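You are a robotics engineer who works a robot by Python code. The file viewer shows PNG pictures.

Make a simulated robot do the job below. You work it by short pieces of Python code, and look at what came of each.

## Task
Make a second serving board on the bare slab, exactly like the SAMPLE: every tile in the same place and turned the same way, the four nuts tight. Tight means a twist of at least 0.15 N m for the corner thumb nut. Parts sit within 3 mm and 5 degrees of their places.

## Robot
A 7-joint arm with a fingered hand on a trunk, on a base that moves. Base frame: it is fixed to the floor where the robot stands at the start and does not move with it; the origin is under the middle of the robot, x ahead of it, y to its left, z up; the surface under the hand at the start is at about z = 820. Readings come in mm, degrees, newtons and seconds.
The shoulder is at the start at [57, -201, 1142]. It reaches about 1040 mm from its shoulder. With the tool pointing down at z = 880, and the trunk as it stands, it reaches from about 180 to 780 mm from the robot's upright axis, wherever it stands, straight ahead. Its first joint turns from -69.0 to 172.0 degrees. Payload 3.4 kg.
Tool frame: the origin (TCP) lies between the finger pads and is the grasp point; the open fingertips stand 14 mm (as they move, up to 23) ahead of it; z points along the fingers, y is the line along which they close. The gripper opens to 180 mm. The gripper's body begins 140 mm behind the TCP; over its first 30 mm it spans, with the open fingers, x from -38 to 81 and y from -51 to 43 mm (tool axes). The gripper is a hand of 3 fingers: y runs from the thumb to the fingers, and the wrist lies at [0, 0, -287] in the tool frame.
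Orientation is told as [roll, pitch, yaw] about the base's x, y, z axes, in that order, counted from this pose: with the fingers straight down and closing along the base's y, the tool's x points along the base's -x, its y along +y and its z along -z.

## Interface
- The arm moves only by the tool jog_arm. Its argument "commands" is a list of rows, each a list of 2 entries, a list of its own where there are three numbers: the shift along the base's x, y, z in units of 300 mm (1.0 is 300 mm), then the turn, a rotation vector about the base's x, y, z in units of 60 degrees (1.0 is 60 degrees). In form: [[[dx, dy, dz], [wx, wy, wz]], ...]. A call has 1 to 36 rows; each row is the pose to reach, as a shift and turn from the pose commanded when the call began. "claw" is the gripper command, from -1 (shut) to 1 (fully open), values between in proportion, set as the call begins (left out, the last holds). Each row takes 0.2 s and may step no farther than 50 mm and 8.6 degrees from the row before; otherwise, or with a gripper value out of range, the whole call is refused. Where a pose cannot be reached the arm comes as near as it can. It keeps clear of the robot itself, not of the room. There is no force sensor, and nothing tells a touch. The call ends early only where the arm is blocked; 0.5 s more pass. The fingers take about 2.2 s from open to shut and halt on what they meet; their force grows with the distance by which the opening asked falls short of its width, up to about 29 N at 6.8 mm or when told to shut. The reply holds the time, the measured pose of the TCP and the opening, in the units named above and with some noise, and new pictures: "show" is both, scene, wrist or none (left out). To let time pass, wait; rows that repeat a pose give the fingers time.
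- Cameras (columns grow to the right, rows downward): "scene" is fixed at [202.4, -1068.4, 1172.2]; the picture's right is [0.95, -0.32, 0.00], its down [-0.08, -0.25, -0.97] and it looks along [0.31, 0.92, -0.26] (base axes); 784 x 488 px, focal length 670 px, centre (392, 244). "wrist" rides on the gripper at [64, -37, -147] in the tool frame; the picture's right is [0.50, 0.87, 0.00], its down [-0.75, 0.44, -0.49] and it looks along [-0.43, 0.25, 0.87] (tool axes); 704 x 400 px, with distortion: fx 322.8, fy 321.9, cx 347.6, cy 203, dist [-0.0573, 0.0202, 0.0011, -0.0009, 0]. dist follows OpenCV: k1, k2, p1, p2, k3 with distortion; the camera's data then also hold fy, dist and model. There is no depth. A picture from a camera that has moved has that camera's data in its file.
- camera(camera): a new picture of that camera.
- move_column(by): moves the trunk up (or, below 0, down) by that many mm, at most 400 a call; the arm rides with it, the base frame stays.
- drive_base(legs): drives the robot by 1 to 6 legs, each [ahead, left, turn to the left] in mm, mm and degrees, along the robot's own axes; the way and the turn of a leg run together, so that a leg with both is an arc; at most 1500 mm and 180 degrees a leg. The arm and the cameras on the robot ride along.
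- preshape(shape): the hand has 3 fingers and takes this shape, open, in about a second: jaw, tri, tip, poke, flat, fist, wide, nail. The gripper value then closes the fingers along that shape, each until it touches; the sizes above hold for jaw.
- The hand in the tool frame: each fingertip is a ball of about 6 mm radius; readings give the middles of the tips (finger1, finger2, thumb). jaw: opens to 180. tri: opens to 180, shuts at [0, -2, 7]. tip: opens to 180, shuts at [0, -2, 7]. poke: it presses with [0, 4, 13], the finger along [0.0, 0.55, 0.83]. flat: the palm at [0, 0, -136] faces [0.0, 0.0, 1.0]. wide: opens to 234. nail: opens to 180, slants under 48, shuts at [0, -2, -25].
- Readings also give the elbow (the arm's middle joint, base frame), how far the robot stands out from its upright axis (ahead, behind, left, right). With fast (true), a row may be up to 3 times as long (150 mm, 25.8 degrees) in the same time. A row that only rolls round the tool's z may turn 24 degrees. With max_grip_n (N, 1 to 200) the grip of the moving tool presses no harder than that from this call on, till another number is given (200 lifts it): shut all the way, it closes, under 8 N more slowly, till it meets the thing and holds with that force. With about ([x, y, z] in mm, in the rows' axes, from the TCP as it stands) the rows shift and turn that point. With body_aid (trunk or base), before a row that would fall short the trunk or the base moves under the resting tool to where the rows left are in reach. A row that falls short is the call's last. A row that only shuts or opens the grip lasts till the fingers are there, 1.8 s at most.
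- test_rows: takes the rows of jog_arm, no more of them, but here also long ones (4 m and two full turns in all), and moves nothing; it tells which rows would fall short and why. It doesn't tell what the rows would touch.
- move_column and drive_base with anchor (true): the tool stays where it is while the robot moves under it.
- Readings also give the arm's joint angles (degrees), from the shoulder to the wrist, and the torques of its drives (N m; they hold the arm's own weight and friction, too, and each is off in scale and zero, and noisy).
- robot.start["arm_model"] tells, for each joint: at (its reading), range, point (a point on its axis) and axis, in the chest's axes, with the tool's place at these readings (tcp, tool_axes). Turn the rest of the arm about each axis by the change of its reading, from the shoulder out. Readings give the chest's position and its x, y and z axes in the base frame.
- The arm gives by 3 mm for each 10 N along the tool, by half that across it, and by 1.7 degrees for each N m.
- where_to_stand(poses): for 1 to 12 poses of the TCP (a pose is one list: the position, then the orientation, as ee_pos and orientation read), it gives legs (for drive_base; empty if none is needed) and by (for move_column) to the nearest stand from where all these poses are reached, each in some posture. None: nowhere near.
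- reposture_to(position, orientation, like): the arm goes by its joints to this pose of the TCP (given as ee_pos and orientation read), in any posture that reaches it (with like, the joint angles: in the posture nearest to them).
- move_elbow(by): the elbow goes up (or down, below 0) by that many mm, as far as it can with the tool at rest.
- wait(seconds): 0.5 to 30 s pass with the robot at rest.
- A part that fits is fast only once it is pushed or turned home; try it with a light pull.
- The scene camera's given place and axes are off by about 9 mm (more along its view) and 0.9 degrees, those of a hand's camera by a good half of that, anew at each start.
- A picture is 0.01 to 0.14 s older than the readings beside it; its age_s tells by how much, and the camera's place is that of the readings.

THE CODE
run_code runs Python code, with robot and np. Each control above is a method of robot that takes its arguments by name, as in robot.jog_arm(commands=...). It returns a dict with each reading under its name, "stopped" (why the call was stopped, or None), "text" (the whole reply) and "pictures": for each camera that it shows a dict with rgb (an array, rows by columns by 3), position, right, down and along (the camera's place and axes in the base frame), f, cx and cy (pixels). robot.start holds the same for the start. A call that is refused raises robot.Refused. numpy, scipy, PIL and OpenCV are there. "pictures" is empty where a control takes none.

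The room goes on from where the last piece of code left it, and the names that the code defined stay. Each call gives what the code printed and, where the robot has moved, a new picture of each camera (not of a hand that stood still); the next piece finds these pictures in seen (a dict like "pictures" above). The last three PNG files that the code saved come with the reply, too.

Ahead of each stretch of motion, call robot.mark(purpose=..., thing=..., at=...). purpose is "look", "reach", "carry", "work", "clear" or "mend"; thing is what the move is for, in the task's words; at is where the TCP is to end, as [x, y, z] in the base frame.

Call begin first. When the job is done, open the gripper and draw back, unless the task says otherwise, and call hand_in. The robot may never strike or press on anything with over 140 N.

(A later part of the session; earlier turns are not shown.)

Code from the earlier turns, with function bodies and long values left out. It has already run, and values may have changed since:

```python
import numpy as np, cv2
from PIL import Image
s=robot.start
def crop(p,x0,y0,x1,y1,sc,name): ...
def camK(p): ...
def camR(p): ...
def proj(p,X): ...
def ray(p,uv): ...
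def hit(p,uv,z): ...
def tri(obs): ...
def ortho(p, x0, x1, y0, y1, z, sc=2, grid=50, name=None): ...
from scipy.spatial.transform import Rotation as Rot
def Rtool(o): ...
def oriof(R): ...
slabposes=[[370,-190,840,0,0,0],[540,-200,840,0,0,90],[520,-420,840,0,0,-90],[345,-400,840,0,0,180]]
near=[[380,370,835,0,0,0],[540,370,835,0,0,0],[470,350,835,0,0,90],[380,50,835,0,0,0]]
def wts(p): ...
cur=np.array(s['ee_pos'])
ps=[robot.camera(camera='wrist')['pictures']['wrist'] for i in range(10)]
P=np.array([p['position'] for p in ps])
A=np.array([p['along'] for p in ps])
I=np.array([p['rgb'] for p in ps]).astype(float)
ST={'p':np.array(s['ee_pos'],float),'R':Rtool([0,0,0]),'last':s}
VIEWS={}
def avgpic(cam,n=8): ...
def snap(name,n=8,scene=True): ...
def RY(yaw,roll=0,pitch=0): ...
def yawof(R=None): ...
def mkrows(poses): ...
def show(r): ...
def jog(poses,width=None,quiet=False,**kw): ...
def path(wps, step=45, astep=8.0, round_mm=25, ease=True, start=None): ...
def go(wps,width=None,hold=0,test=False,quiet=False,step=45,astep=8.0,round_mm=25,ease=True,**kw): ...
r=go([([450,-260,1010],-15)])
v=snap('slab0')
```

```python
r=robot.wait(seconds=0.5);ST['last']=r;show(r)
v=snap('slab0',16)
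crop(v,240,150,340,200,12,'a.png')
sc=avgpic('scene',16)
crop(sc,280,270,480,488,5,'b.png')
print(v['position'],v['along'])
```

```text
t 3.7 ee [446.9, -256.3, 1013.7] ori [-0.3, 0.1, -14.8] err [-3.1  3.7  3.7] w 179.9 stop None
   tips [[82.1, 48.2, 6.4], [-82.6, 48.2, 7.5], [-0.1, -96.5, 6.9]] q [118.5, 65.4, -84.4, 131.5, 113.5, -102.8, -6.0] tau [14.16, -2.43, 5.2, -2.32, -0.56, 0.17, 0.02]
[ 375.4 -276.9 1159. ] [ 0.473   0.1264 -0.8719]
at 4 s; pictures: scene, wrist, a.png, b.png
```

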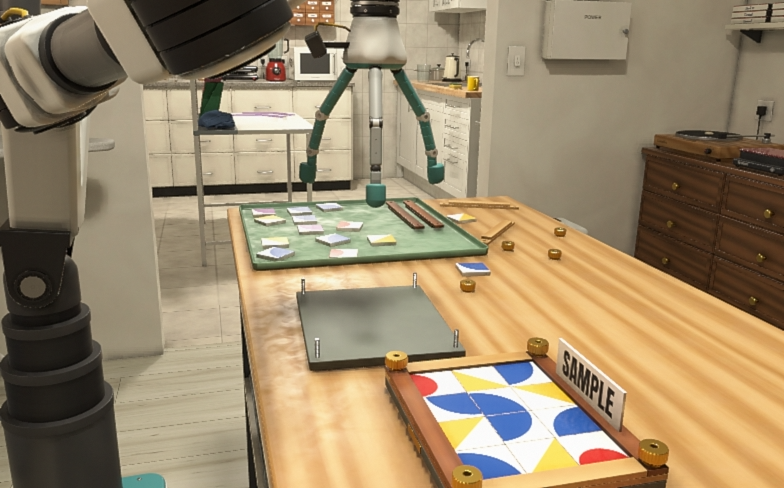

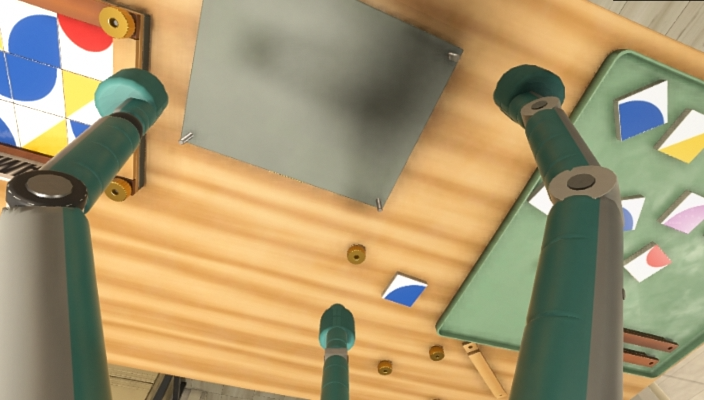

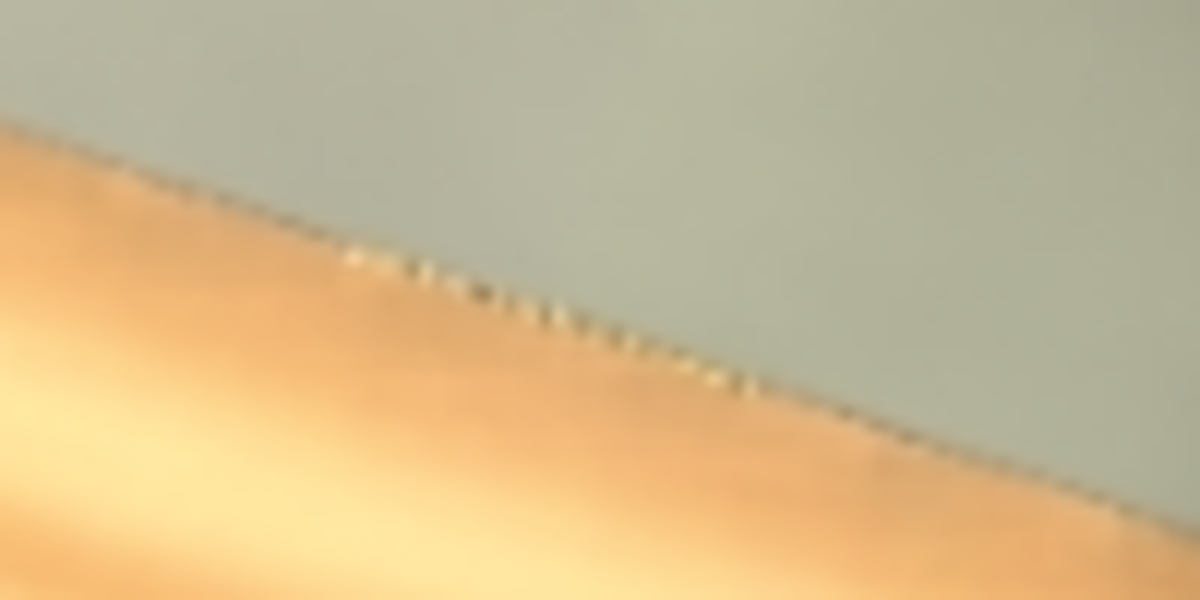

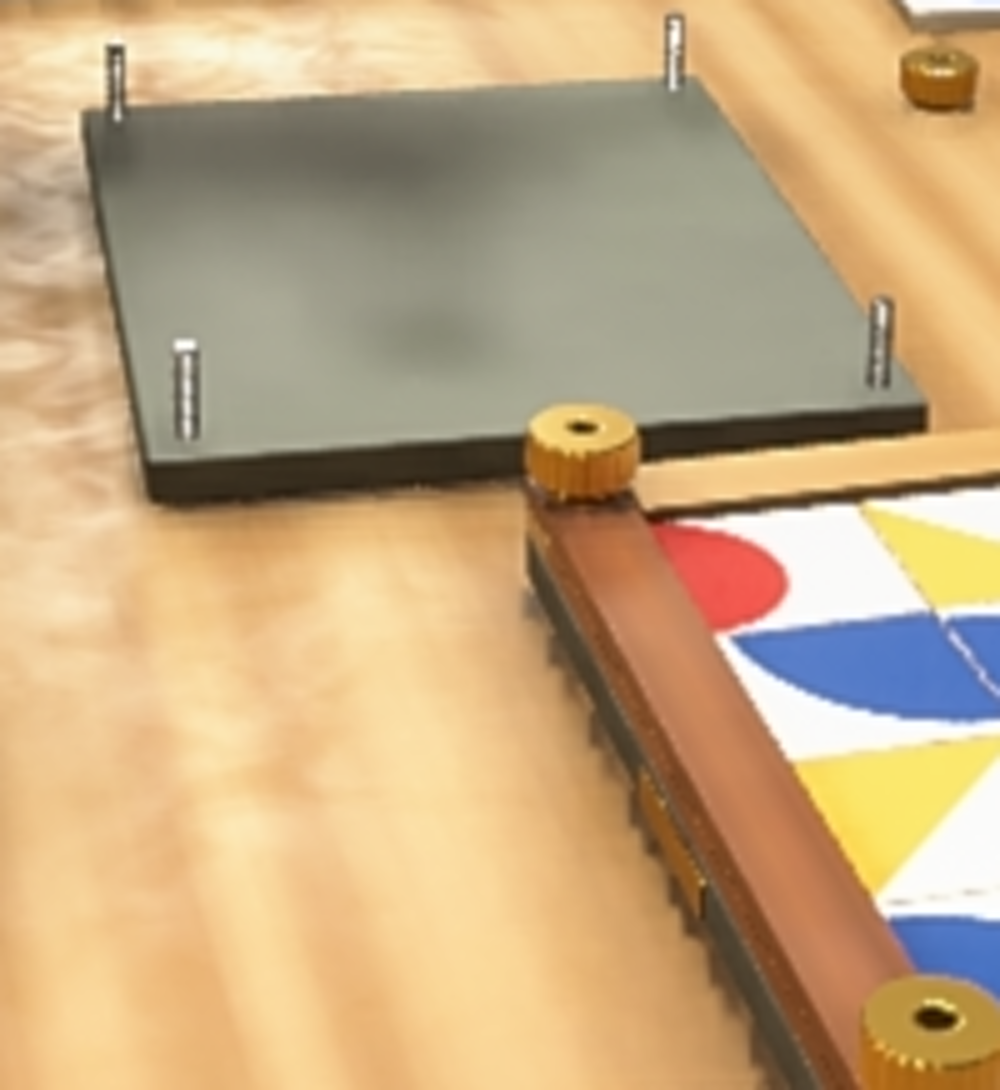

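```python
print(r['text'])
W1=VIEWS['slab0'];W0=VIEWS['start']
for nm,a,b in [('nut1',(169,75.2),(356.3,256.8)),('nut2',(250.2,220.3),(436.3,355)),('nut3',(200,227.8),(384.8,369.8)),('stud',(181,11.5),(380.3,208.7))]:
    print(nm,tri([(W0,a),(W1,b)]))
print(hit(W1,[(114,22),(115.5,191)],860))
robot.mark(purpose='look',thing='SAMPLE',at=[425,-530,965])
r=go([([428,-535,962],-38)])
v=snap('sample0',16);Image.fromarray(cv2.resize(v['rgb'],None,fx=2,fy=2,interpolation=cv2.INTER_CUBIC)).save('a.png')
print(r['text'])
```

```text
t: 3.7
ee_pos: [446.9, -256.3, 1013.7]
orientation: [-0.3, 0.1, -14.8]
width: 179.9
shape: jaw
fingertips: [[82.1, 48.2, 6.4], [-82.6, 48.2, 7.5], [-0.1, -96.5, 6.9]]
joint angles: [118.5, 65.4, -84.4, 131.5, 113.5, -102.8, -6.0]
joint torques: [14.16, -2.43, 5.2, -2.32, -0.56, 0.17, 0.02]
elbow: [232.8, -537.4, 1212.7]
trunk travel left (down, up): [-250.0, 292.0]
robot x, y, heading: [-0.4, 0.1, -0.2]
stands out: [548.0, 255.0, 238.0, 613.0]
chest position: [39.9, -6.5, 1142.4]
chest axes: [[0.992, 0.0006, -0.1266], [0.0, 1.0, 0.0049], [0.1266, -0.0049, 0.9919]]
nut1 (array([ 630.99985632, -198.4023659 ,  830.18967015]), [array([ 1.8, -1.1]), array([-1.4,  1.7])])
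nut2 (array([797.238502  , -13.52304784, 826.79875991]), [array([ 1.5, -1. ]), array([-1.1,  1.5])])
nut3 (array([854.37726943, -83.79904171, 828.76896547]), [array([ 1.6, -1. ]), array([-1.1,  1.5])])
stud (array([ 542.88952653, -197.06658465,  852.41239518]), [array([ 2.5, -1.8]), array([-2.1,  2.6])])
[[ 421.70638243 -466.01825959  860.        ]
 [ 588.60687172 -476.28199844  860.        ]]
t 5.9 ee [428.1, -533.0, 963.7] ori [0.1, -0.1, -37.8] err [0.1 2.  1.7] w 179.9 stop None
   tips [[82.1, 48.2, 6.4], [-82.6, 48.2, 7.5], [-0.1, -96.5, 6.9]] q [112.4, 91.5, -86.3, 116.3, 97.9, -107.0, -26.4] tau [8.66, -3.47, 6.51, 0.78, -0.68, 0.23, 0.11]
t: 5.9
ee_pos: [428.1, -533.0, 963.7]
orientation: [0.1, -0.1, -37.8]
width: 179.9
shape: jaw
fingertips: [[82.1, 48.2, 6.4], [-82.6, 48.2, 7.5], [-0.1, -96.5, 6.9]]
joint angles: [112.4, 91.5, -86.3, 116.3, 97.9, -107.0, -26.4]
joint torques: [8.66, -3.47, 6.51, 0.78, -0.68, 0.23, 0.11]
elbow: [79.5, -587.5, 1146.3]
joints allow a turn about the tool's z of: [190.0, -140.0]
trunk travel left (down, up): [-250.0, 292.0]
robot x, y, heading: [-0.4, 0.1, -0.2]
stands out: [531.0, 256.0, 238.0, 662.0]
chest position: [41.6, -7.0, 1141.7]
chest axes: [[0.9917, 0.0008, -0.1285], [0.0, 1.0, 0.0063], [0.1285, -0.0062, 0.9917]]
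at 6 s; pictures: scene, wrist, a.png
```

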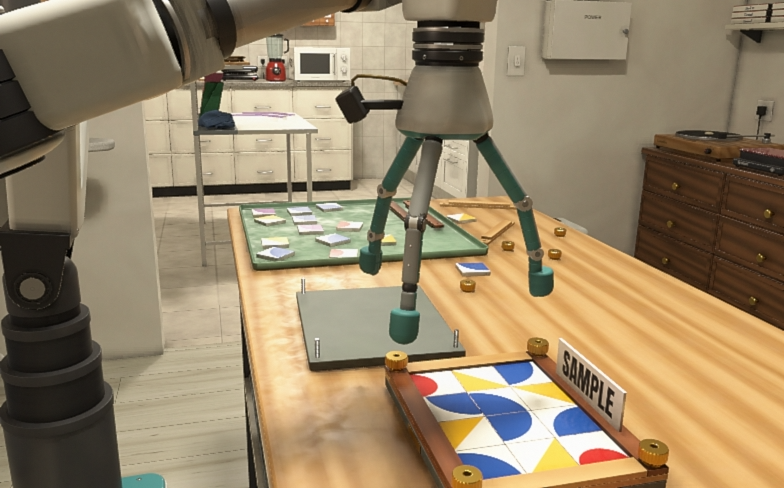

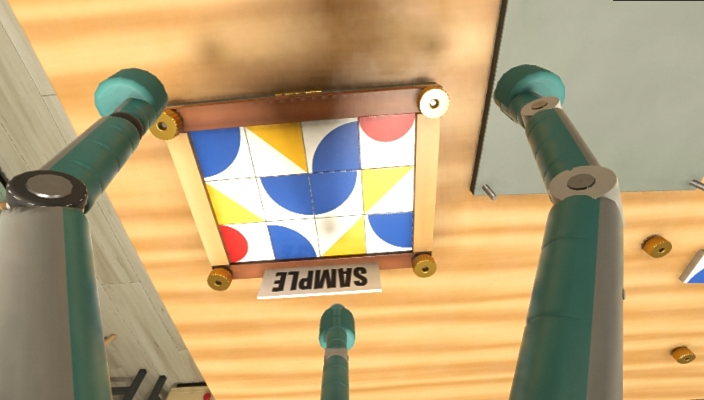

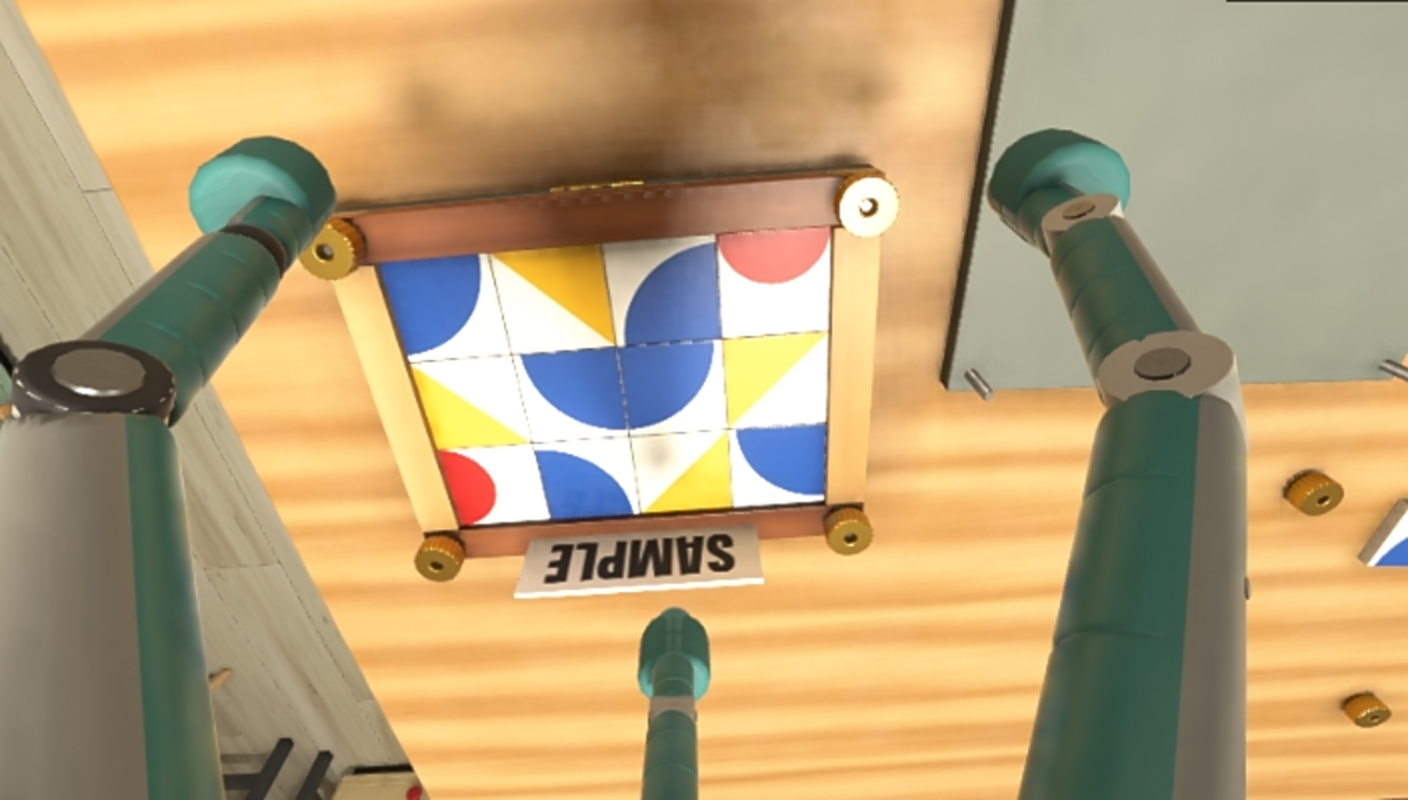

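```python
W2=VIEWS['sample0']
_=ortho(W2,380,640,-730,-430,832,4.5,0,'a.png')
crop(W2,395,70,465,140,12,'b.png')
crop(W2['scene'],600,410,700,488,12,'c.png')
```

```text
at 6 s; pictures: a.png, b.png, c.png
```

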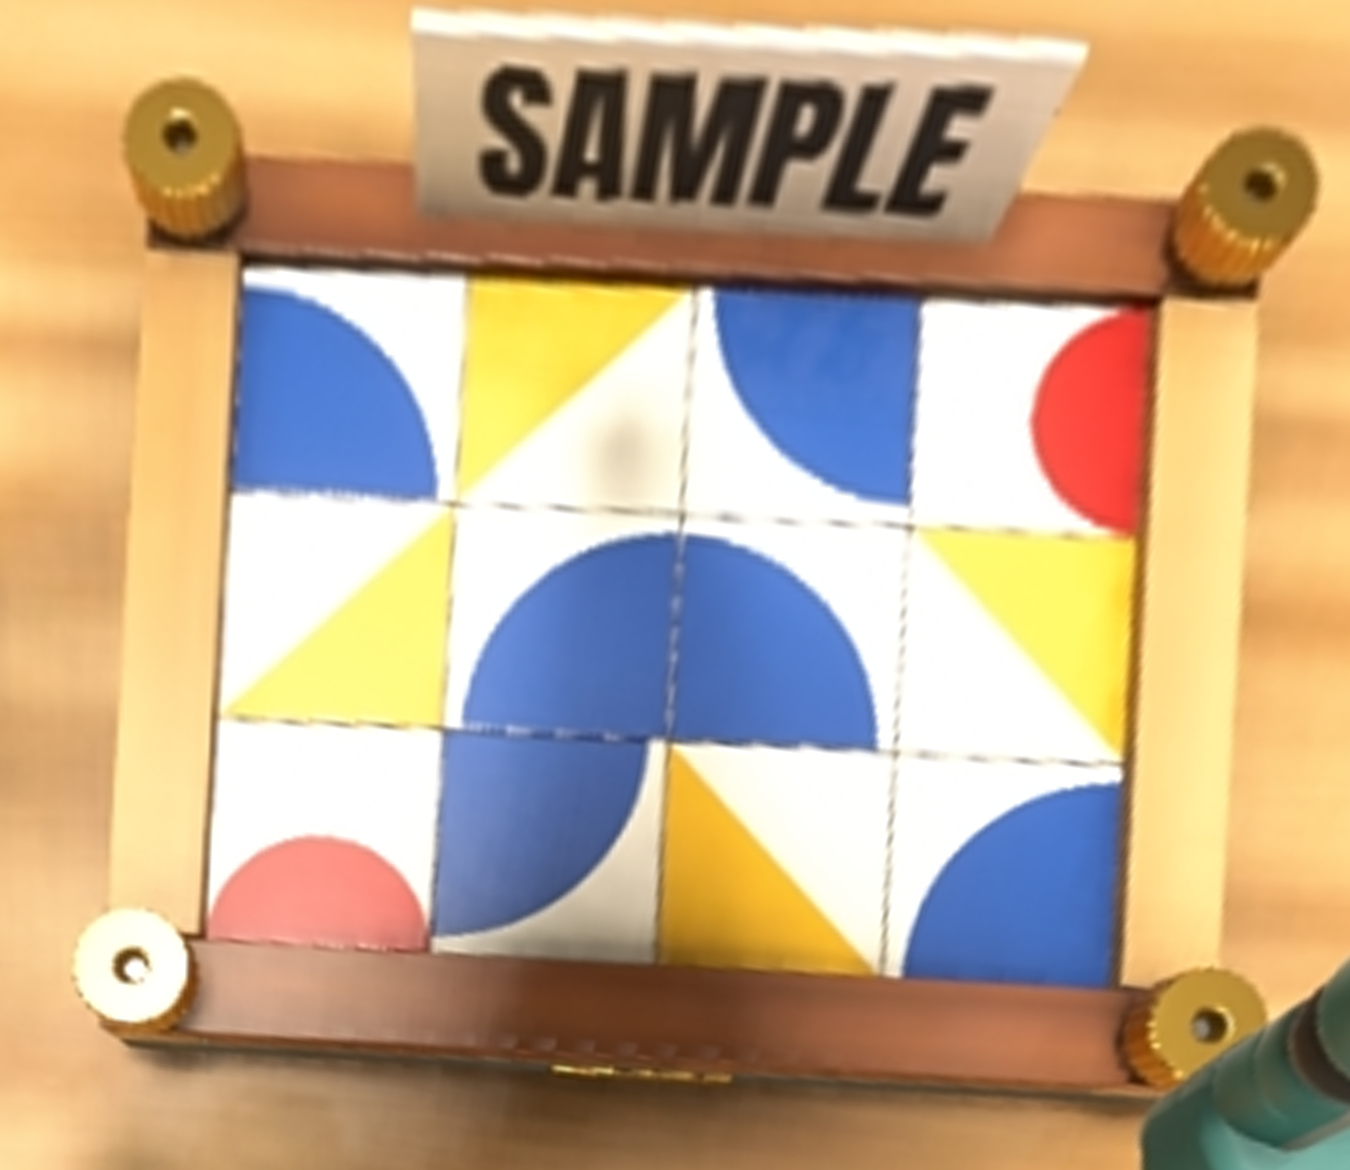

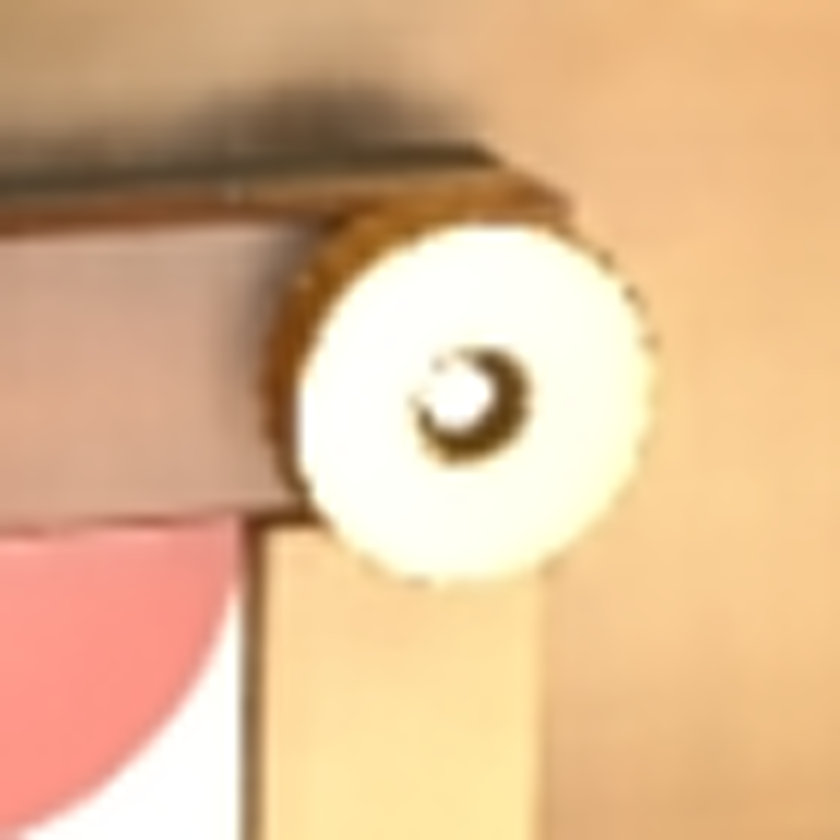

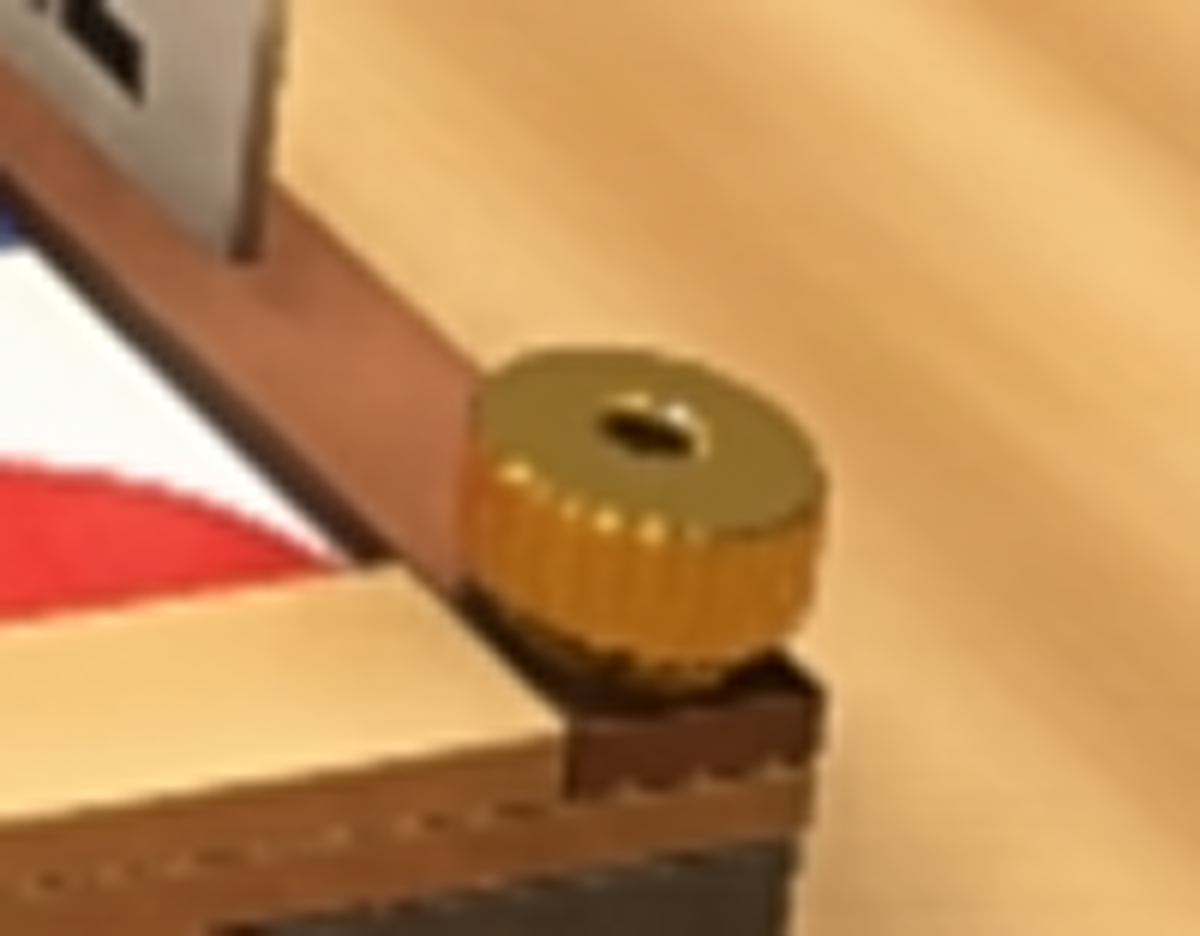

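```python
from scipy.optimize import least_squares
from scipy.ndimage import gaussian_filter1d
def rot2(t): c,s_=np.cos(np.radians(t)),np.sin(np.radians(t));return np.array([[c,-s_],[s_,c]])
def seg(a,b,n,m=0.08):
    a=np.array(a,float);b=np.array(b,float);t=np.linspace(m,1-m,n)[:,None];d=(b-a)/np.linalg.norm(b-a)
    return a+(b-a)*t,np.tile([d[1],-d[0]],(n,1))
def arc(c,r,a0,a1,n):
    t=np.radians(np.linspace(a0,a1,n));N=np.c_[np.cos(t),np.sin(t)];return np.array(c)+r*N,N
TS=49.0;QR=0.9;HR=0.5
def tile_model(kind,outer=True,a=None):
    a=TS/2 if a is None else a;E=[]
    if outer: E+=[seg((a,-a),(a,a),9),seg((a,a),(-a,a),9),seg((-a,a),(-a,-a),9),seg((-a,-a),(a,-a),9)]
    if kind in 'bp': E.append(arc((a,a),2*a*QR,190,260,14))
    if kind=='y': E.append(seg((a,-a),(-a,a),12,.12))
    if kind=='r': E.append(arc((a,0),2*a*HR,112,248,14))
    return np.vstack([e[0] for e in E]),np.vstack([e[1] for e in E])
def samp(img,uv):
    sh=uv.shape[:-1];u=uv.reshape(-1,uv.shape[-2],2).astype(np.float32)
    return cv2.remap(img,u[...,0],u[...,1],cv2.INTER_CUBIC,borderMode=cv2.BORDER_REPLICATE).reshape(sh+(-1,))
def edge_meas(p,X,N,Rr,mask=None,half=1.5,sign=None):
    # X (n,3), N (n,3) unit; offset of the strongest edge along N
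    t=np.linspace(-Rr-1.5,Rr+1.5,int((2*Rr+3)/0.1)+1);dt=t[1]-t[0]
    T=np.cross(N,[0,0,1.]);T/=np.maximum(np.linalg.norm(T,axis=1,keepdims=True),1e-9)
    img=p['rgb'].astype(np.float32);acc=0
    for k in np.linspace(-half,half,7):
        acc=acc+samp(img,proj(p,X[:,None]+k*T[:,None]+t[None,:,None]*N[:,None]))
    acc=gaussian_filter1d(acc/7,0.25/dt,axis=1,mode='nearest')
    G=np.gradient(acc,dt,axis=1);g=np.linalg.norm(G,axis=2)
    if sign is not None: g=g*((G.sum(2)*np.reshape(sign,(-1,1)))>=0)
    gw=g*np.exp(-.5*(t/Rr)**2)*(abs(t)<=Rr)
    i=gw.argmax(1);off=np.zeros(len(X));st=np.zeros(len(X))
    for k in range(len(X)):
        j=i[k]
        while 0<j<len(t)-1 and max(g[k,j-1],g[k,j+1])>g[k,j]: j+=1 if g[k,j+1]>g[k,j-1] else -1
        th=.6*g[k,j];a=b=j
        while a>0 and g[k,a-1]>th: a-=1
        while b<len(t)-1 and g[k,b+1]>th: b+=1
        w=g[k,a:b+1]-th;off[k]=(w*t[a:b+1]).sum()/(w.sum()+1e-9);st[k]=g[k,j]
    uv=proj(p,X+off[:,None]*N);H,Wd=p['rgb'].shape[:2]
    ok=(uv[:,0]>2)&(uv[:,0]<Wd-3)&(uv[:,1]>2)&(uv[:,1]<H-3)&(st>4)&(abs(off)<Rr+.5)
    if mask is not None:
        ui=np.clip(uv.round().astype(int),0,[Wd-1,H-1]);ok&=~mask[ui[:,1],ui[:,0]]
    return off,ok,uv,st
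def fit2d(p,model,pose,z,mask=None,Rs=(4,2.5,1.5,1.2),scale=False,full=False):
    M,Nn=model;q=np.r_[pose[:3],1.0]
    for Rr in Rs:
        Rm=rot2(q[2]);X2=q[3]*M@Rm.T+q[:2];N2=Nn@Rm.T
        X=np.c_[X2,np.broadcast_to(z,len(M))];N=np.c_[N2,np.zeros(len(M))]
        off,ok,uv,st=edge_meas(p,X,N,Rr,mask)
        if ok.sum()<8: return None
        d=X2-q[:2];J=np.c_[N2,np.radians(1)*(-d[:,1]*N2[:,0]+d[:,0]*N2[:,1])]
        if scale: J=np.c_[J,(d*N2).sum(1)]
        w=ok*1.0
        for it in range(8):
            dq=np.linalg.solve(J.T@(J*w[:,None])+1e-3*np.eye(J.shape[1]),J.T@(w*off));res=off-J@dq
            w=ok/(1+(res/(0.2*Rr+.1))**2)
        q[:3]+=dq[:3]
        if scale: q[3]*=1+dq[3]
    good=ok&(abs(res)<.7)
    out=dict(pose=q[:3].copy(),scale=q[3],n=int(good.sum()),N=len(M),rms=float(np.sqrt(np.mean(res[good]**2))) if good.any() else 9,uv=uv,good=good,res=res)
    return out
def fmask_open():
    m=np.zeros((400,704),np.uint8)
    cv2.fillPoly(m,[np.array([(0,170),(45,165),(97,112),(90,85),(112,65),(148,64),(172,92),(165,115),(142,142),(93,210),(112,400),(0,400)]),
      np.array([(490,90),(505,66),(535,60),(562,74),(570,105),(605,162),(622,172),(628,205),(628,400),(505,400),(548,200),(520,135)]),
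      np.array([(316,325),(330,300),(345,300),(358,325),(354,400),(316,400)])],1)
    return m>0
MO=fmask_open()
COL={'b':(50,90,190),'y':(250,205,50),'r':(215,60,60),'p':(150,60,160)}
def tile_tmpl(kind,n=24):
    g=(np.arange(n)+.5)/n*2-1;U,V=np.meshgrid(g,g,indexing='ij');U=U.ravel();V=V.ravel()
    c={'b':np.hypot(U-1,V-1)<2*QR,'p':np.hypot(U-1,V-1)<2*QR,'y':U+V>0,'r':np.hypot(U-1,V)<2*HR}[kind]
    return np.c_[U,V]*TS/2,c
def coarse(p,kind,pose,z,mask=None,dxy=10,dth=12):
    rad=dxy+40;sc=2
    x0,y0=pose[0],pose[1]
    xs=x0+np.arange(-rad*sc,rad*sc+1)/sc;ys=y0+np.arange(-rad*sc,rad*sc+1)/sc
    X,Y=np.meshgrid(xs,ys,indexing='ij');uv=proj(p,np.stack([X,Y,np.full_like(X,z)],-1))
    im=samp(p['rgb'],uv);hsv=cv2.cvtColor(im,cv2.COLOR_RGB2HSV).astype(int);H,S,V=hsv[...,0],hsv[...,1],hsv[...,2]
    col={'b':(H>100)&(H<125)&(S>45),'p':(H>130)&(H<165)&(S>45),'y':(H>=19)&(H<33)&(S>130),'r':((H<8)|(H>170))&(S>70)}[kind].astype(np.float32)
    wh=((S<45)&(V>135)).astype(np.float32)
    best=(-1e9,)
    g=np.arange(-38*sc,38*sc+1)/sc;A,B=np.meshgrid(g,g,indexing='ij')
    for th in np.arange(pose[2]-dth,pose[2]+dth+.1,2):
        L=np.stack([A,B],-1)@rot2(th)/(TS/2);U,Vv=L[...,0],L[...,1];ins=(abs(U)<1)&(abs(Vv)<1)
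        c={'b':np.hypot(U-1,Vv-1)<2*QR,'p':np.hypot(U-1,Vv-1)<2*QR,'y':U+Vv>0,'r':np.hypot(U-1,Vv)<2*HR}[kind]
        T1=(ins&c)*1.-(ins&~c)*1.;T2=(ins&~c)*1.-(ins&c)*1.
        sco=cv2.matchTemplate(col,T1.astype(np.float32),cv2.TM_CCORR)+cv2.matchTemplate(wh,T2.astype(np.float32),cv2.TM_CCORR)
        i,j=np.unravel_index(sco.argmax(),sco.shape)
        if sco[i,j]>best[0]: best=(sco[i,j],xs[i+38*sc],ys[j+38*sc],th)
    return np.array(best[1:]),best[0]/(TS*sc)**2
TILES={'b1':[679,-115,-6],'r1':[486,8,165],'y1':[578,81,-95],'b2':[490,105,-65],'r2':[545,196,157],'p1':[463,191,-3],'b3':[468,270,-3],'b4':[470,352,-3],'b5':[543,372,188],'p2':[390,353,-3],'y2':[381,114,-3],'y3':[802,216,-78],'b6':[380,45,-45],'y4':[390,282,30]}
def drawfit(p,fits,name,sc=2,box=None):
    x0,y0,x1,y1=box or (0,0,p['rgb'].shape[1],p['rgb'].shape[0])
    im=cv2.resize(p['rgb'][y0:y1,x0:x1],None,fx=sc,fy=sc,interpolation=cv2.INTER_CUBIC)
    for f in fits:
        if f is None: continue
        for u,g in zip(f['uv'],f['good']):
            if np.all(np.abs(u)<5000): cv2.circle(im,(int((u[0]-x0+.5)*sc),int((u[1]-y0+.5)*sc)),1 if sc<3 else 2,(0,255,0) if g else (255,0,255),-1)
    Image.fromarray(im).save(name)
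FIT={}
for vn in ('start','slab0'):
    p=VIEWS[vn];fs=[]
    for k,ps_ in TILES.items():
        uv=proj(p,np.r_[ps_[:2],824])
        if not(0<uv[0]<704 and 0<uv[1]<400): continue
        c,scr=coarse(p,k[0],ps_,824,dxy=16,dth=20)
        f=fit2d(p,tile_model(k[0]),c,824,MO,scale=True)
        if f: print(vn,k,np.round(c,1),round(scr,2),np.round(f['pose'],1),round(f['scale']*TS,2),f['n'],f['N'],round(f['rms'],2));fs.append(f);FIT[vn,k]=f
    drawfit(p,fs,vn+'.png')
```

```text
start b1 [ 680.5 -116.5  -10. ] 0.94 [ 680.8 -116.1   -9.3] 48.85 49 50 0.21
start r1 [487.    8.5 163. ] 0.97 [486.4   8.4 163.5] 48.92 50 50 0.16
start y1 [579.   82.5 -97. ] 0.92 [579.4  81.7 -96.3] 49.03 48 48 0.16
start b2 [489. 107. -65.] 0.89 [489.  107.1 -66.1] 47.94 48 50 0.33
start r2 [546.5 199.  157. ] 0.44 [546.4 198.8 156.1] 48.59 47 50 0.22
start p1 [462.5 193.   -5. ] 0.63 [462.9 192.7  -5.7] 48.72 41 50 0.37
start b3 [466.  273.5  -5. ] 0.72 [465.9 273.2  -5.5] 47.95 30 50 0.25
start b4 [469.5 353.5   3. ] 0.17 [472.5 350.7   2.3] 42.18 10 50 0.18
start b5 [544. 377. 190.] 0.98 [543.7 377.1 189.6] 48.25 40 50 0.27
start p2 [390.5 356.5  -3. ] 0.8 [390.7 356.3  -2.4] 47.76 30 50 0.22
start y2 [380.5 115.5  -5. ] 0.93 [380.4 115.4  -4.4] 48.44 43 48 0.11
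start y3 [805. 217. -78.] 0.91 [804.2 217.4 -78. ] 49.3 46 48 0.25
slab0 b1 [ 673.5 -114.5   -8. ] 0.91 [ 673.7 -114.    -8.8] 48.01 49 50 0.22
slab0 r1 [483.   2. 145.] 0.28 [485.9   5.3 138.7] 48.44 6 50 0.25
slab0 b2 [483.5 107.5 -67. ] 0.38 [482.9 107.6 -65.7] 46.64 19 50 0.14
slab0 r2 [540.  197.5 155. ] 0.92 [540.1 197.5 156.7] 48.44 38 50 0.23
slab0 p1 [481. 209.   3.] 0.18 [480.7 205.1   6.3] 45.66 6 50 0.22
slab0 y2 [375.5 117.5  -9. ] 0.84 [375.8 115.4  -4.2] 48.08 31 48 0.23
slab0 b6 [365.5  44.5 -49. ] 0.96 [365.8  44.2 -48. ] 47.43 48 50 0.26
at 6 s; pictures: start.png, slab0.png
```

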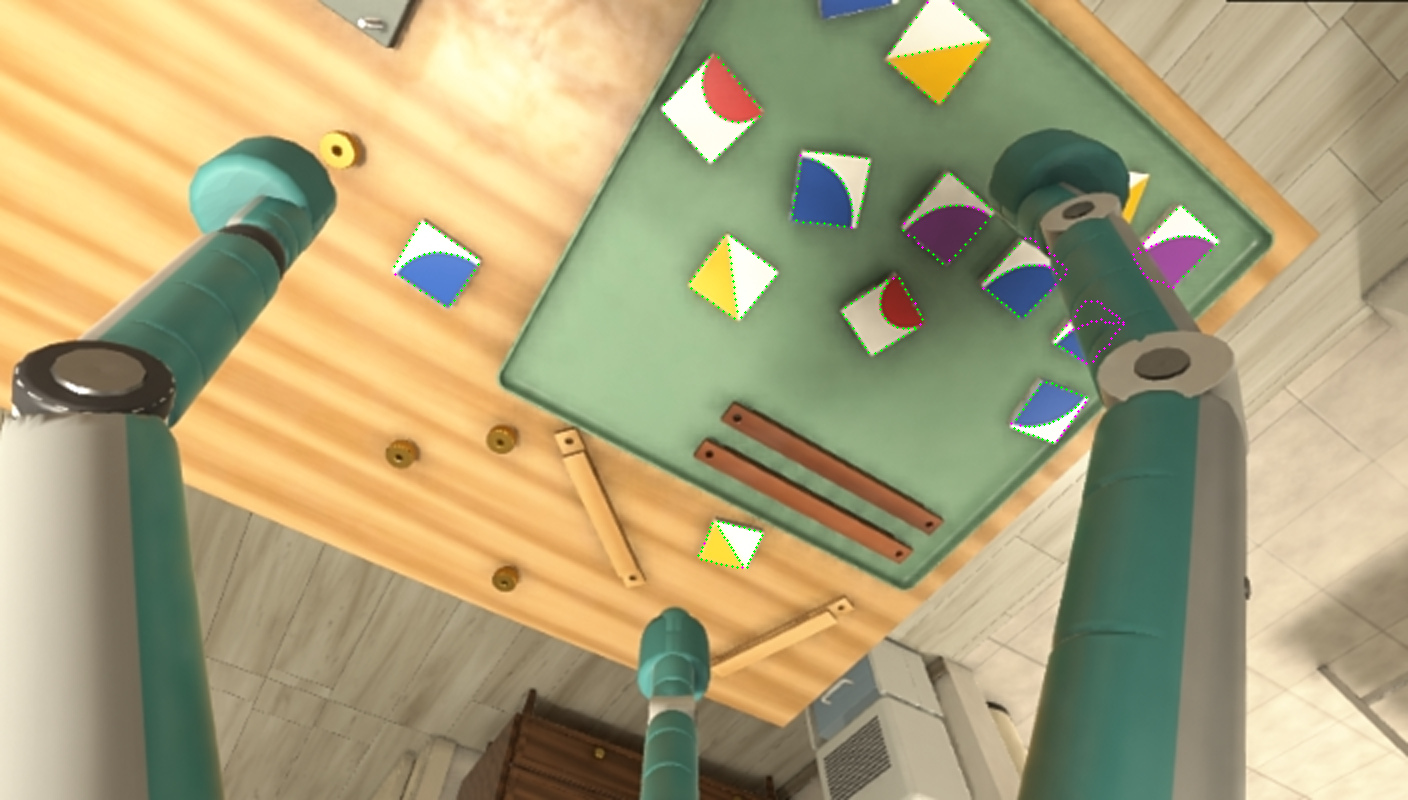

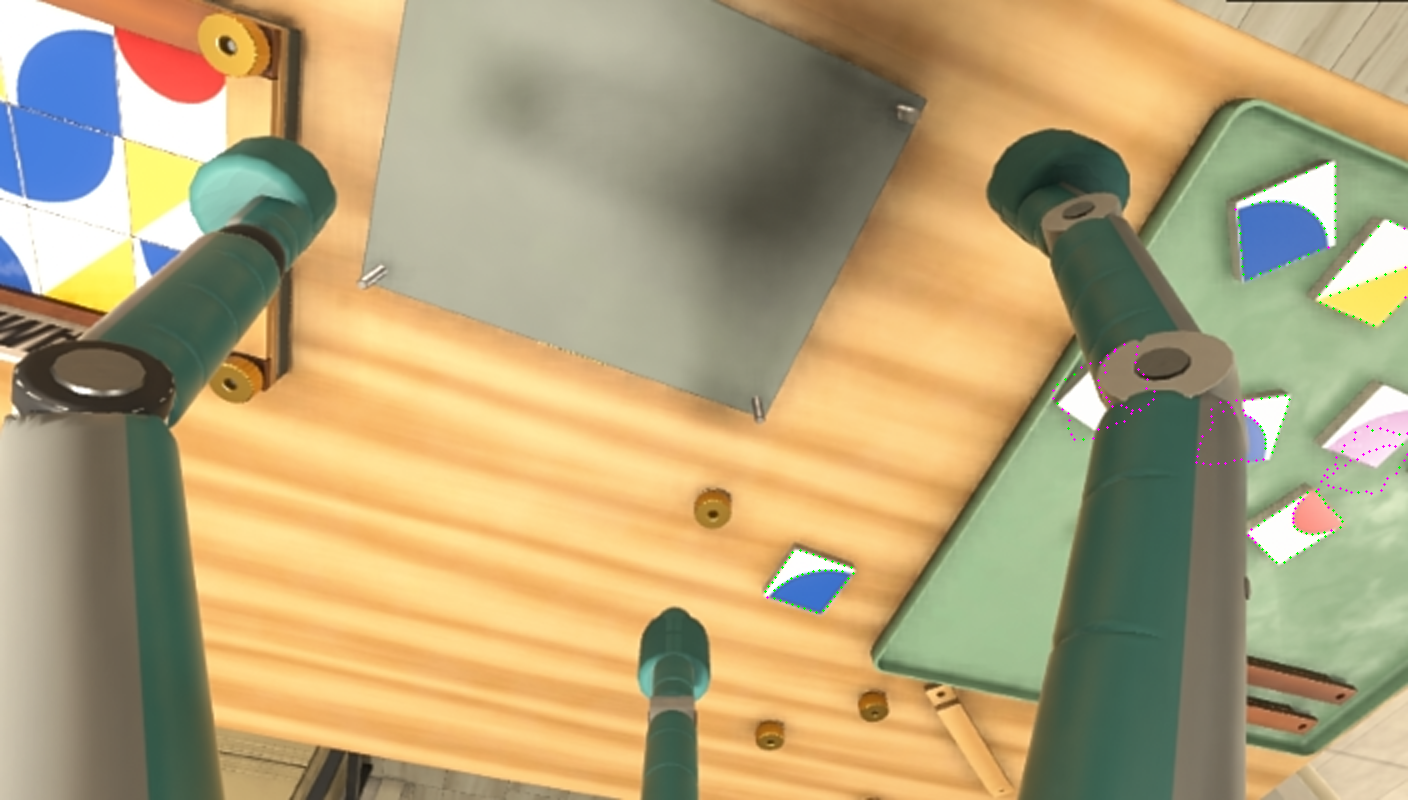

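```python
SAMP=[[('b',90),('y',0),('b',-90),('r',-90)],[('y',180),('b',180),('b',90),('y',-90)],[('r',180),('b',0),('y',90),('b',180)]]
# nominal camera in tool frame
def nominal(v):
    R=Rtool(v['ori']);return R.T@(v['position']-v['ee']),camR(v)@R
print([np.round(nominal(v)[0],2) for v in VIEWS.values()])
CT=np.mean([nominal(v)[0] for v in VIEWS.values()],0);CR=nominal(VIEWS['start'])[1]
PAR=dict(cx=0,cy=0,cz=0,ca=0,cb=0,cc=0,TS=48.5,QR=.9,HR=.5,pitch=50.,zt=824.,zy=826.,zs=826.,zsamp=833.,SL=240.,SW=190.,nr=12.,zn=832.)
def cam(v,P=None,d=None):
    P=P or PAR;q=dict(v);Rc=camR(v);Rt=Rc.T@CR  # tool axes in base
    pos=v['position']+Rt@np.array([P['cx'],P['cy'],P['cz']])
    Rn=Rot.from_rotvec(np.radians([P['ca'],P['cb'],P['cc']])).as_matrix()@Rc
    if d is not None:
        pos=pos+d[:3];Rn=Rn@Rot.from_rotvec(np.radians(d[3:])).as_matrix().T
    q['position']=pos;q['right'],q['down'],q['along']=Rn;return q
def tmodel(kind,P,outer=True):
    a=P['TS']/2;E=[]
    if outer: E+=[seg((a,-a),(a,a),9),seg((a,a),(-a,a),9),seg((-a,a),(-a,-a),9),seg((-a,-a),(a,-a),9)]
    if kind in 'bp': E.append(arc((a,a),2*a*P['QR'],190,260,14))
    if kind=='y': E.append(seg((a,-a),(-a,a),12,.12))
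    if kind=='r': E.append(arc((a,0),2*a*P['HR'],112,248,14))
    return np.vstack([e[0] for e in E]),np.vstack([e[1] for e in E])
def omodel(o,P):
    if o=='slab':
        a,b=P['SW']/2,P['SL']/2;E=[seg((a,-b),(a,-25),14,.12),seg((a,25),(a,b),14,.12),seg((a,b),(-a,b),26,.12),seg((-a,b),(-a,-b),32,.1),seg((-a,-b),(a,-b),26,.12)]
        return np.vstack([e[0] for e in E]),np.vstack([e[1] for e in E]),P['zs']
    if o=='sample':
        Ms=[];Ns=[]
        for i in range(3):
            for j in range(4):
                k,t=SAMP[i][j];M,N=tmodel(k,P,False);Ms.append(M@rot2(t).T+[(1-i)*P['pitch'],(1.5-j)*P['pitch']]);Ns.append(N@rot2(t).T)
        return np.vstack(Ms),np.vstack(Ns),P['zsamp']
    if o[0]=='n': return arc((0,0),P['nr'],0,345,24)+(P['zn'],)
    return tmodel(o[0],P)+(P['zt'] if o in('b1','y3') else P['zy'],)
OBJ={k:np.array(FIT['start',k]['pose']) for k in TILES if ('start',k) in FIT and k!='b4'}
OBJ['b6']=FIT['slab0','b6']['pose'].copy()
c=hit(W1,[(181,142),(462.5,50),(381,209)],826);print(c)
OBJ['slab']=np.r_[(c[0]+c[1])[:2]/2,-6.]
OBJ['sample']=np.r_[hit(W2,(311.5,194.5),833)[:2],-2.]
OBS={}
def observe(vn,o,mask=None,Rs=(5,3,2,1.3),scale=True,init=None,minfrac=.3):
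    p=cam(VIEWS[vn]);M,N,z=omodel(o,PAR)
    f=fit2d(p,(M,N),OBJ[o] if init is None else init,z,VIEWS[vn].get('mask',MO) if mask is None else mask,Rs=Rs,scale=scale)
    if f is None or f['n']<minfrac*f['N']: print(vn,o,'failed');return None
    print(vn,o,np.round(f['pose'],2),'sc',round(f['scale'],4),f['n'],f['N'],round(f['rms'],2));OBS[vn,o]=f;return f
for k in ['b1','r1','y1','b2','r2','p1','b3','b5','p2','y2','y3']: observe('start',k,Rs=(2.5,1.5))
for k in ['b1','r2','y2','b6']: observe('slab0',k,init=FIT['slab0',k]['pose'],Rs=(2.5,1.5))
f1=observe('slab0','slab');f2=observe('sample0','sample');f3=observe('sample0','slab',Rs=(8,5,3,1.5),scale=False,minfrac=.15);f4=observe('slab0','sample',Rs=(7,5,3,1.5),minfrac=.2)
drawfit(W1,[f1,f4],'a.png');drawfit(W2,[f2,f3],'b.png')
```

```text
[array([  62.5 ,  -37.14, -148.97]), array([  64.12,  -38.94, -144.99]), array([  61.97,  -37.64, -148.17])]
[[ 530.20525946 -423.04347014  826.        ]
 [ 366.16128608 -167.36593335  826.        ]
 [ 553.43438834 -187.91622675  826.        ]]
start b1 [ 680.78 -116.09   -9.3 ] sc 1.0072 49 50 0.21
start r1 [486.3    8.27 163.48] sc 1.0041 50 50 0.16
start y1 [578.89  81.23 -96.28] sc 1.0068 48 48 0.16
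start b2 [488.87 106.59 -66.07] sc 0.9846 48 50 0.33
start r2 [545.99 197.84 156.12] sc 0.9974 47 50 0.22
start p1 [462.82 191.79  -5.48] sc 0.9996 45 50 0.38
start b3 [465.88 271.91  -5.49] sc 0.9842 30 50 0.25
start b5 [543.34 375.41 189.65] sc 0.9897 43 50 0.34
start p2 [390.98 354.74  -2.42] sc 0.981 30 50 0.22
start y2 [380.77 114.82  -4.36] sc 0.9945 43 48 0.11
start y3 [804.19 217.41 -77.94] sc 1.0165 46 48 0.26
slab0 b1 [ 673.66 -114.03   -8.81] sc 0.9897 49 50 0.22
slab0 r2 [539.12 194.72 156.56] sc 0.9926 38 50 0.24
slab0 y2 [375.83 113.11  -4.23] sc 0.9854 31 48 0.23
slab0 b6 [365.87  42.25 -47.99] sc 0.9725 48 50 0.26
slab0 slab [ 446.75 -295.23   -6.15] sc 0.9934 85 112 0.3
sample0 sample [ 500.05 -580.49   -3.18] sc 1.0104 107 160 0.34
sample0 slab [ 441.49 -293.88   -6.19] sc 1.0 49 112 0.23
slab0 sample [ 502.87 -588.77   -3.27] sc 1.0121 50 160 0.23
at 6 s; pictures: a.png, b.png
```

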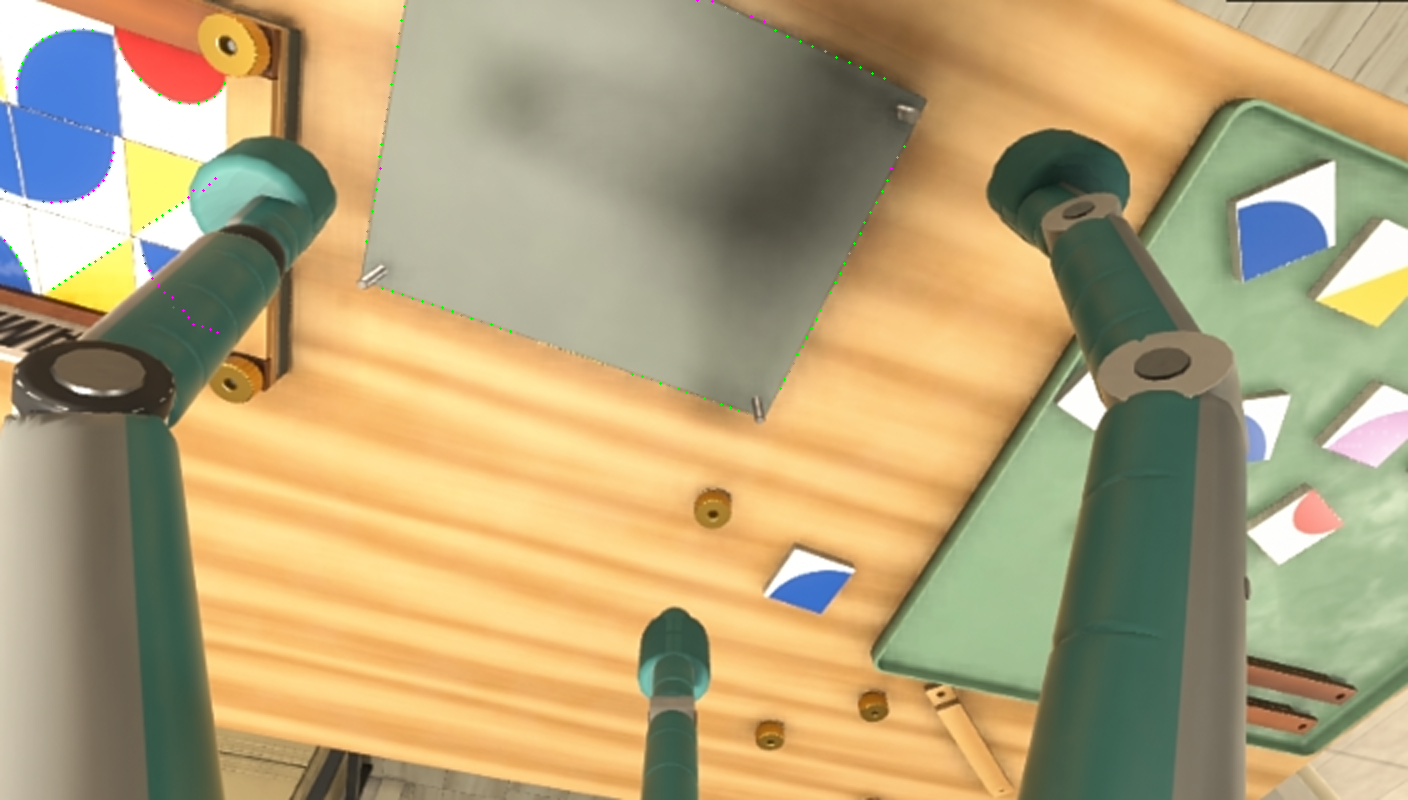

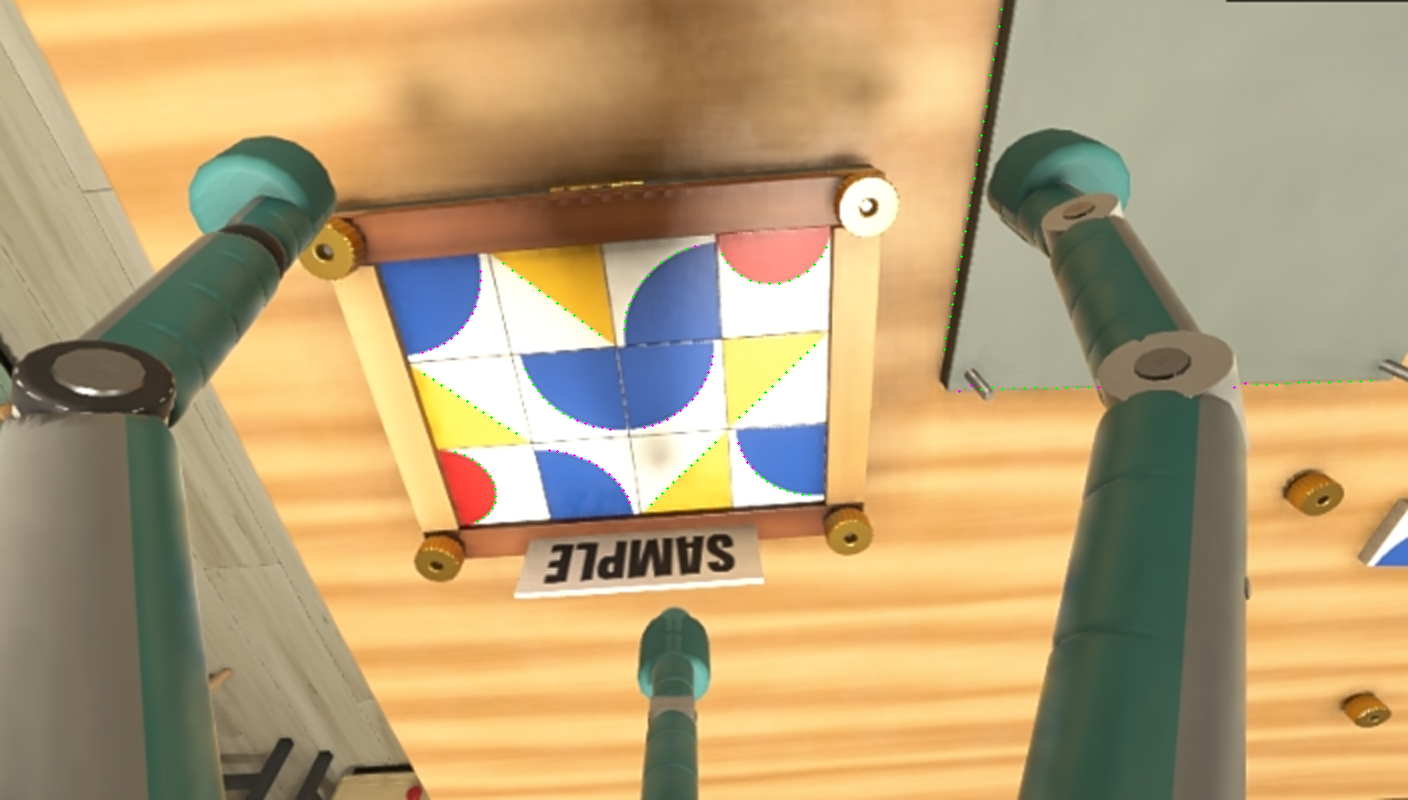

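```python
print(W2['ee'],W2['ori'],W2['position'],np.round(nominal(W2)[0],2))
for i in range(3):
    r=robot.wait(seconds=0.5);p=robot.camera(camera='wrist')['pictures']['wrist']
    R=Rtool(r['orientation'])
    print(r['ee_pos'],r['orientation'],p['position'],np.round(R.T@(p['position']-r['ee_pos']),2),np.round(np.degrees(Rot.from_matrix(camR(p)@R@CR.T).as_rotvec()),2),r['joint angles'],r['chest position'])
for v in VIEWS.values(): print(np.round(np.degrees(Rot.from_matrix(nominal(v)[1]@CR.T).as_rotvec()),2))
print(CR)
```

```text
[ 428.1 -533.   963.7] [  0.1  -0.1 -37.8] [ 355.7 -524.8 1111.7] [  61.97  -37.64 -148.17]
[428.1, -533.0, 963.6] [0.0, -0.2, -37.8] [ 354.5 -523.3 1111.5] [  63.58  -37.45 -148.12] [-0.08 -0.08  0.05] [112.4, 91.5, -86.3, 116.4, 97.8, -107.0, -26.3] [41.5, -7.1, 1141.7]
[428.2, -532.9, 963.7] [0.0, -0.2, -37.8] [ 354.7 -523.2 1111.5] [  63.51  -37.38 -148.02] [-0.08 -0.09  0.07] [112.4, 91.5, -86.3, 116.4, 97.8, -107.0, -26.3] [41.6, -7.0, 1141.7]
[428.2, -532.9, 963.7] [0.0, -0.2, -37.8] [ 354.7 -523.2 1111.5] [  63.51  -37.38 -148.02] [-0.08 -0.09  0.06] [112.4, 91.5, -86.3, 116.4, 97.8, -107.0, -26.3] [41.6, -7.0, 1141.7]
[0. 0. 0.]
[ 0.13 -0.02 -0.03]
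[-0.   -0.08  0.07]
[[ 5.00808904e-01  8.65557761e-01 -4.51704734e-04]
 [-7.54055507e-01  4.36037725e-01 -4.91193847e-01]
 [-4.24959686e-01  2.46334862e-01  8.71050171e-01]]
at 7 s; pictures: scene, wrist
```

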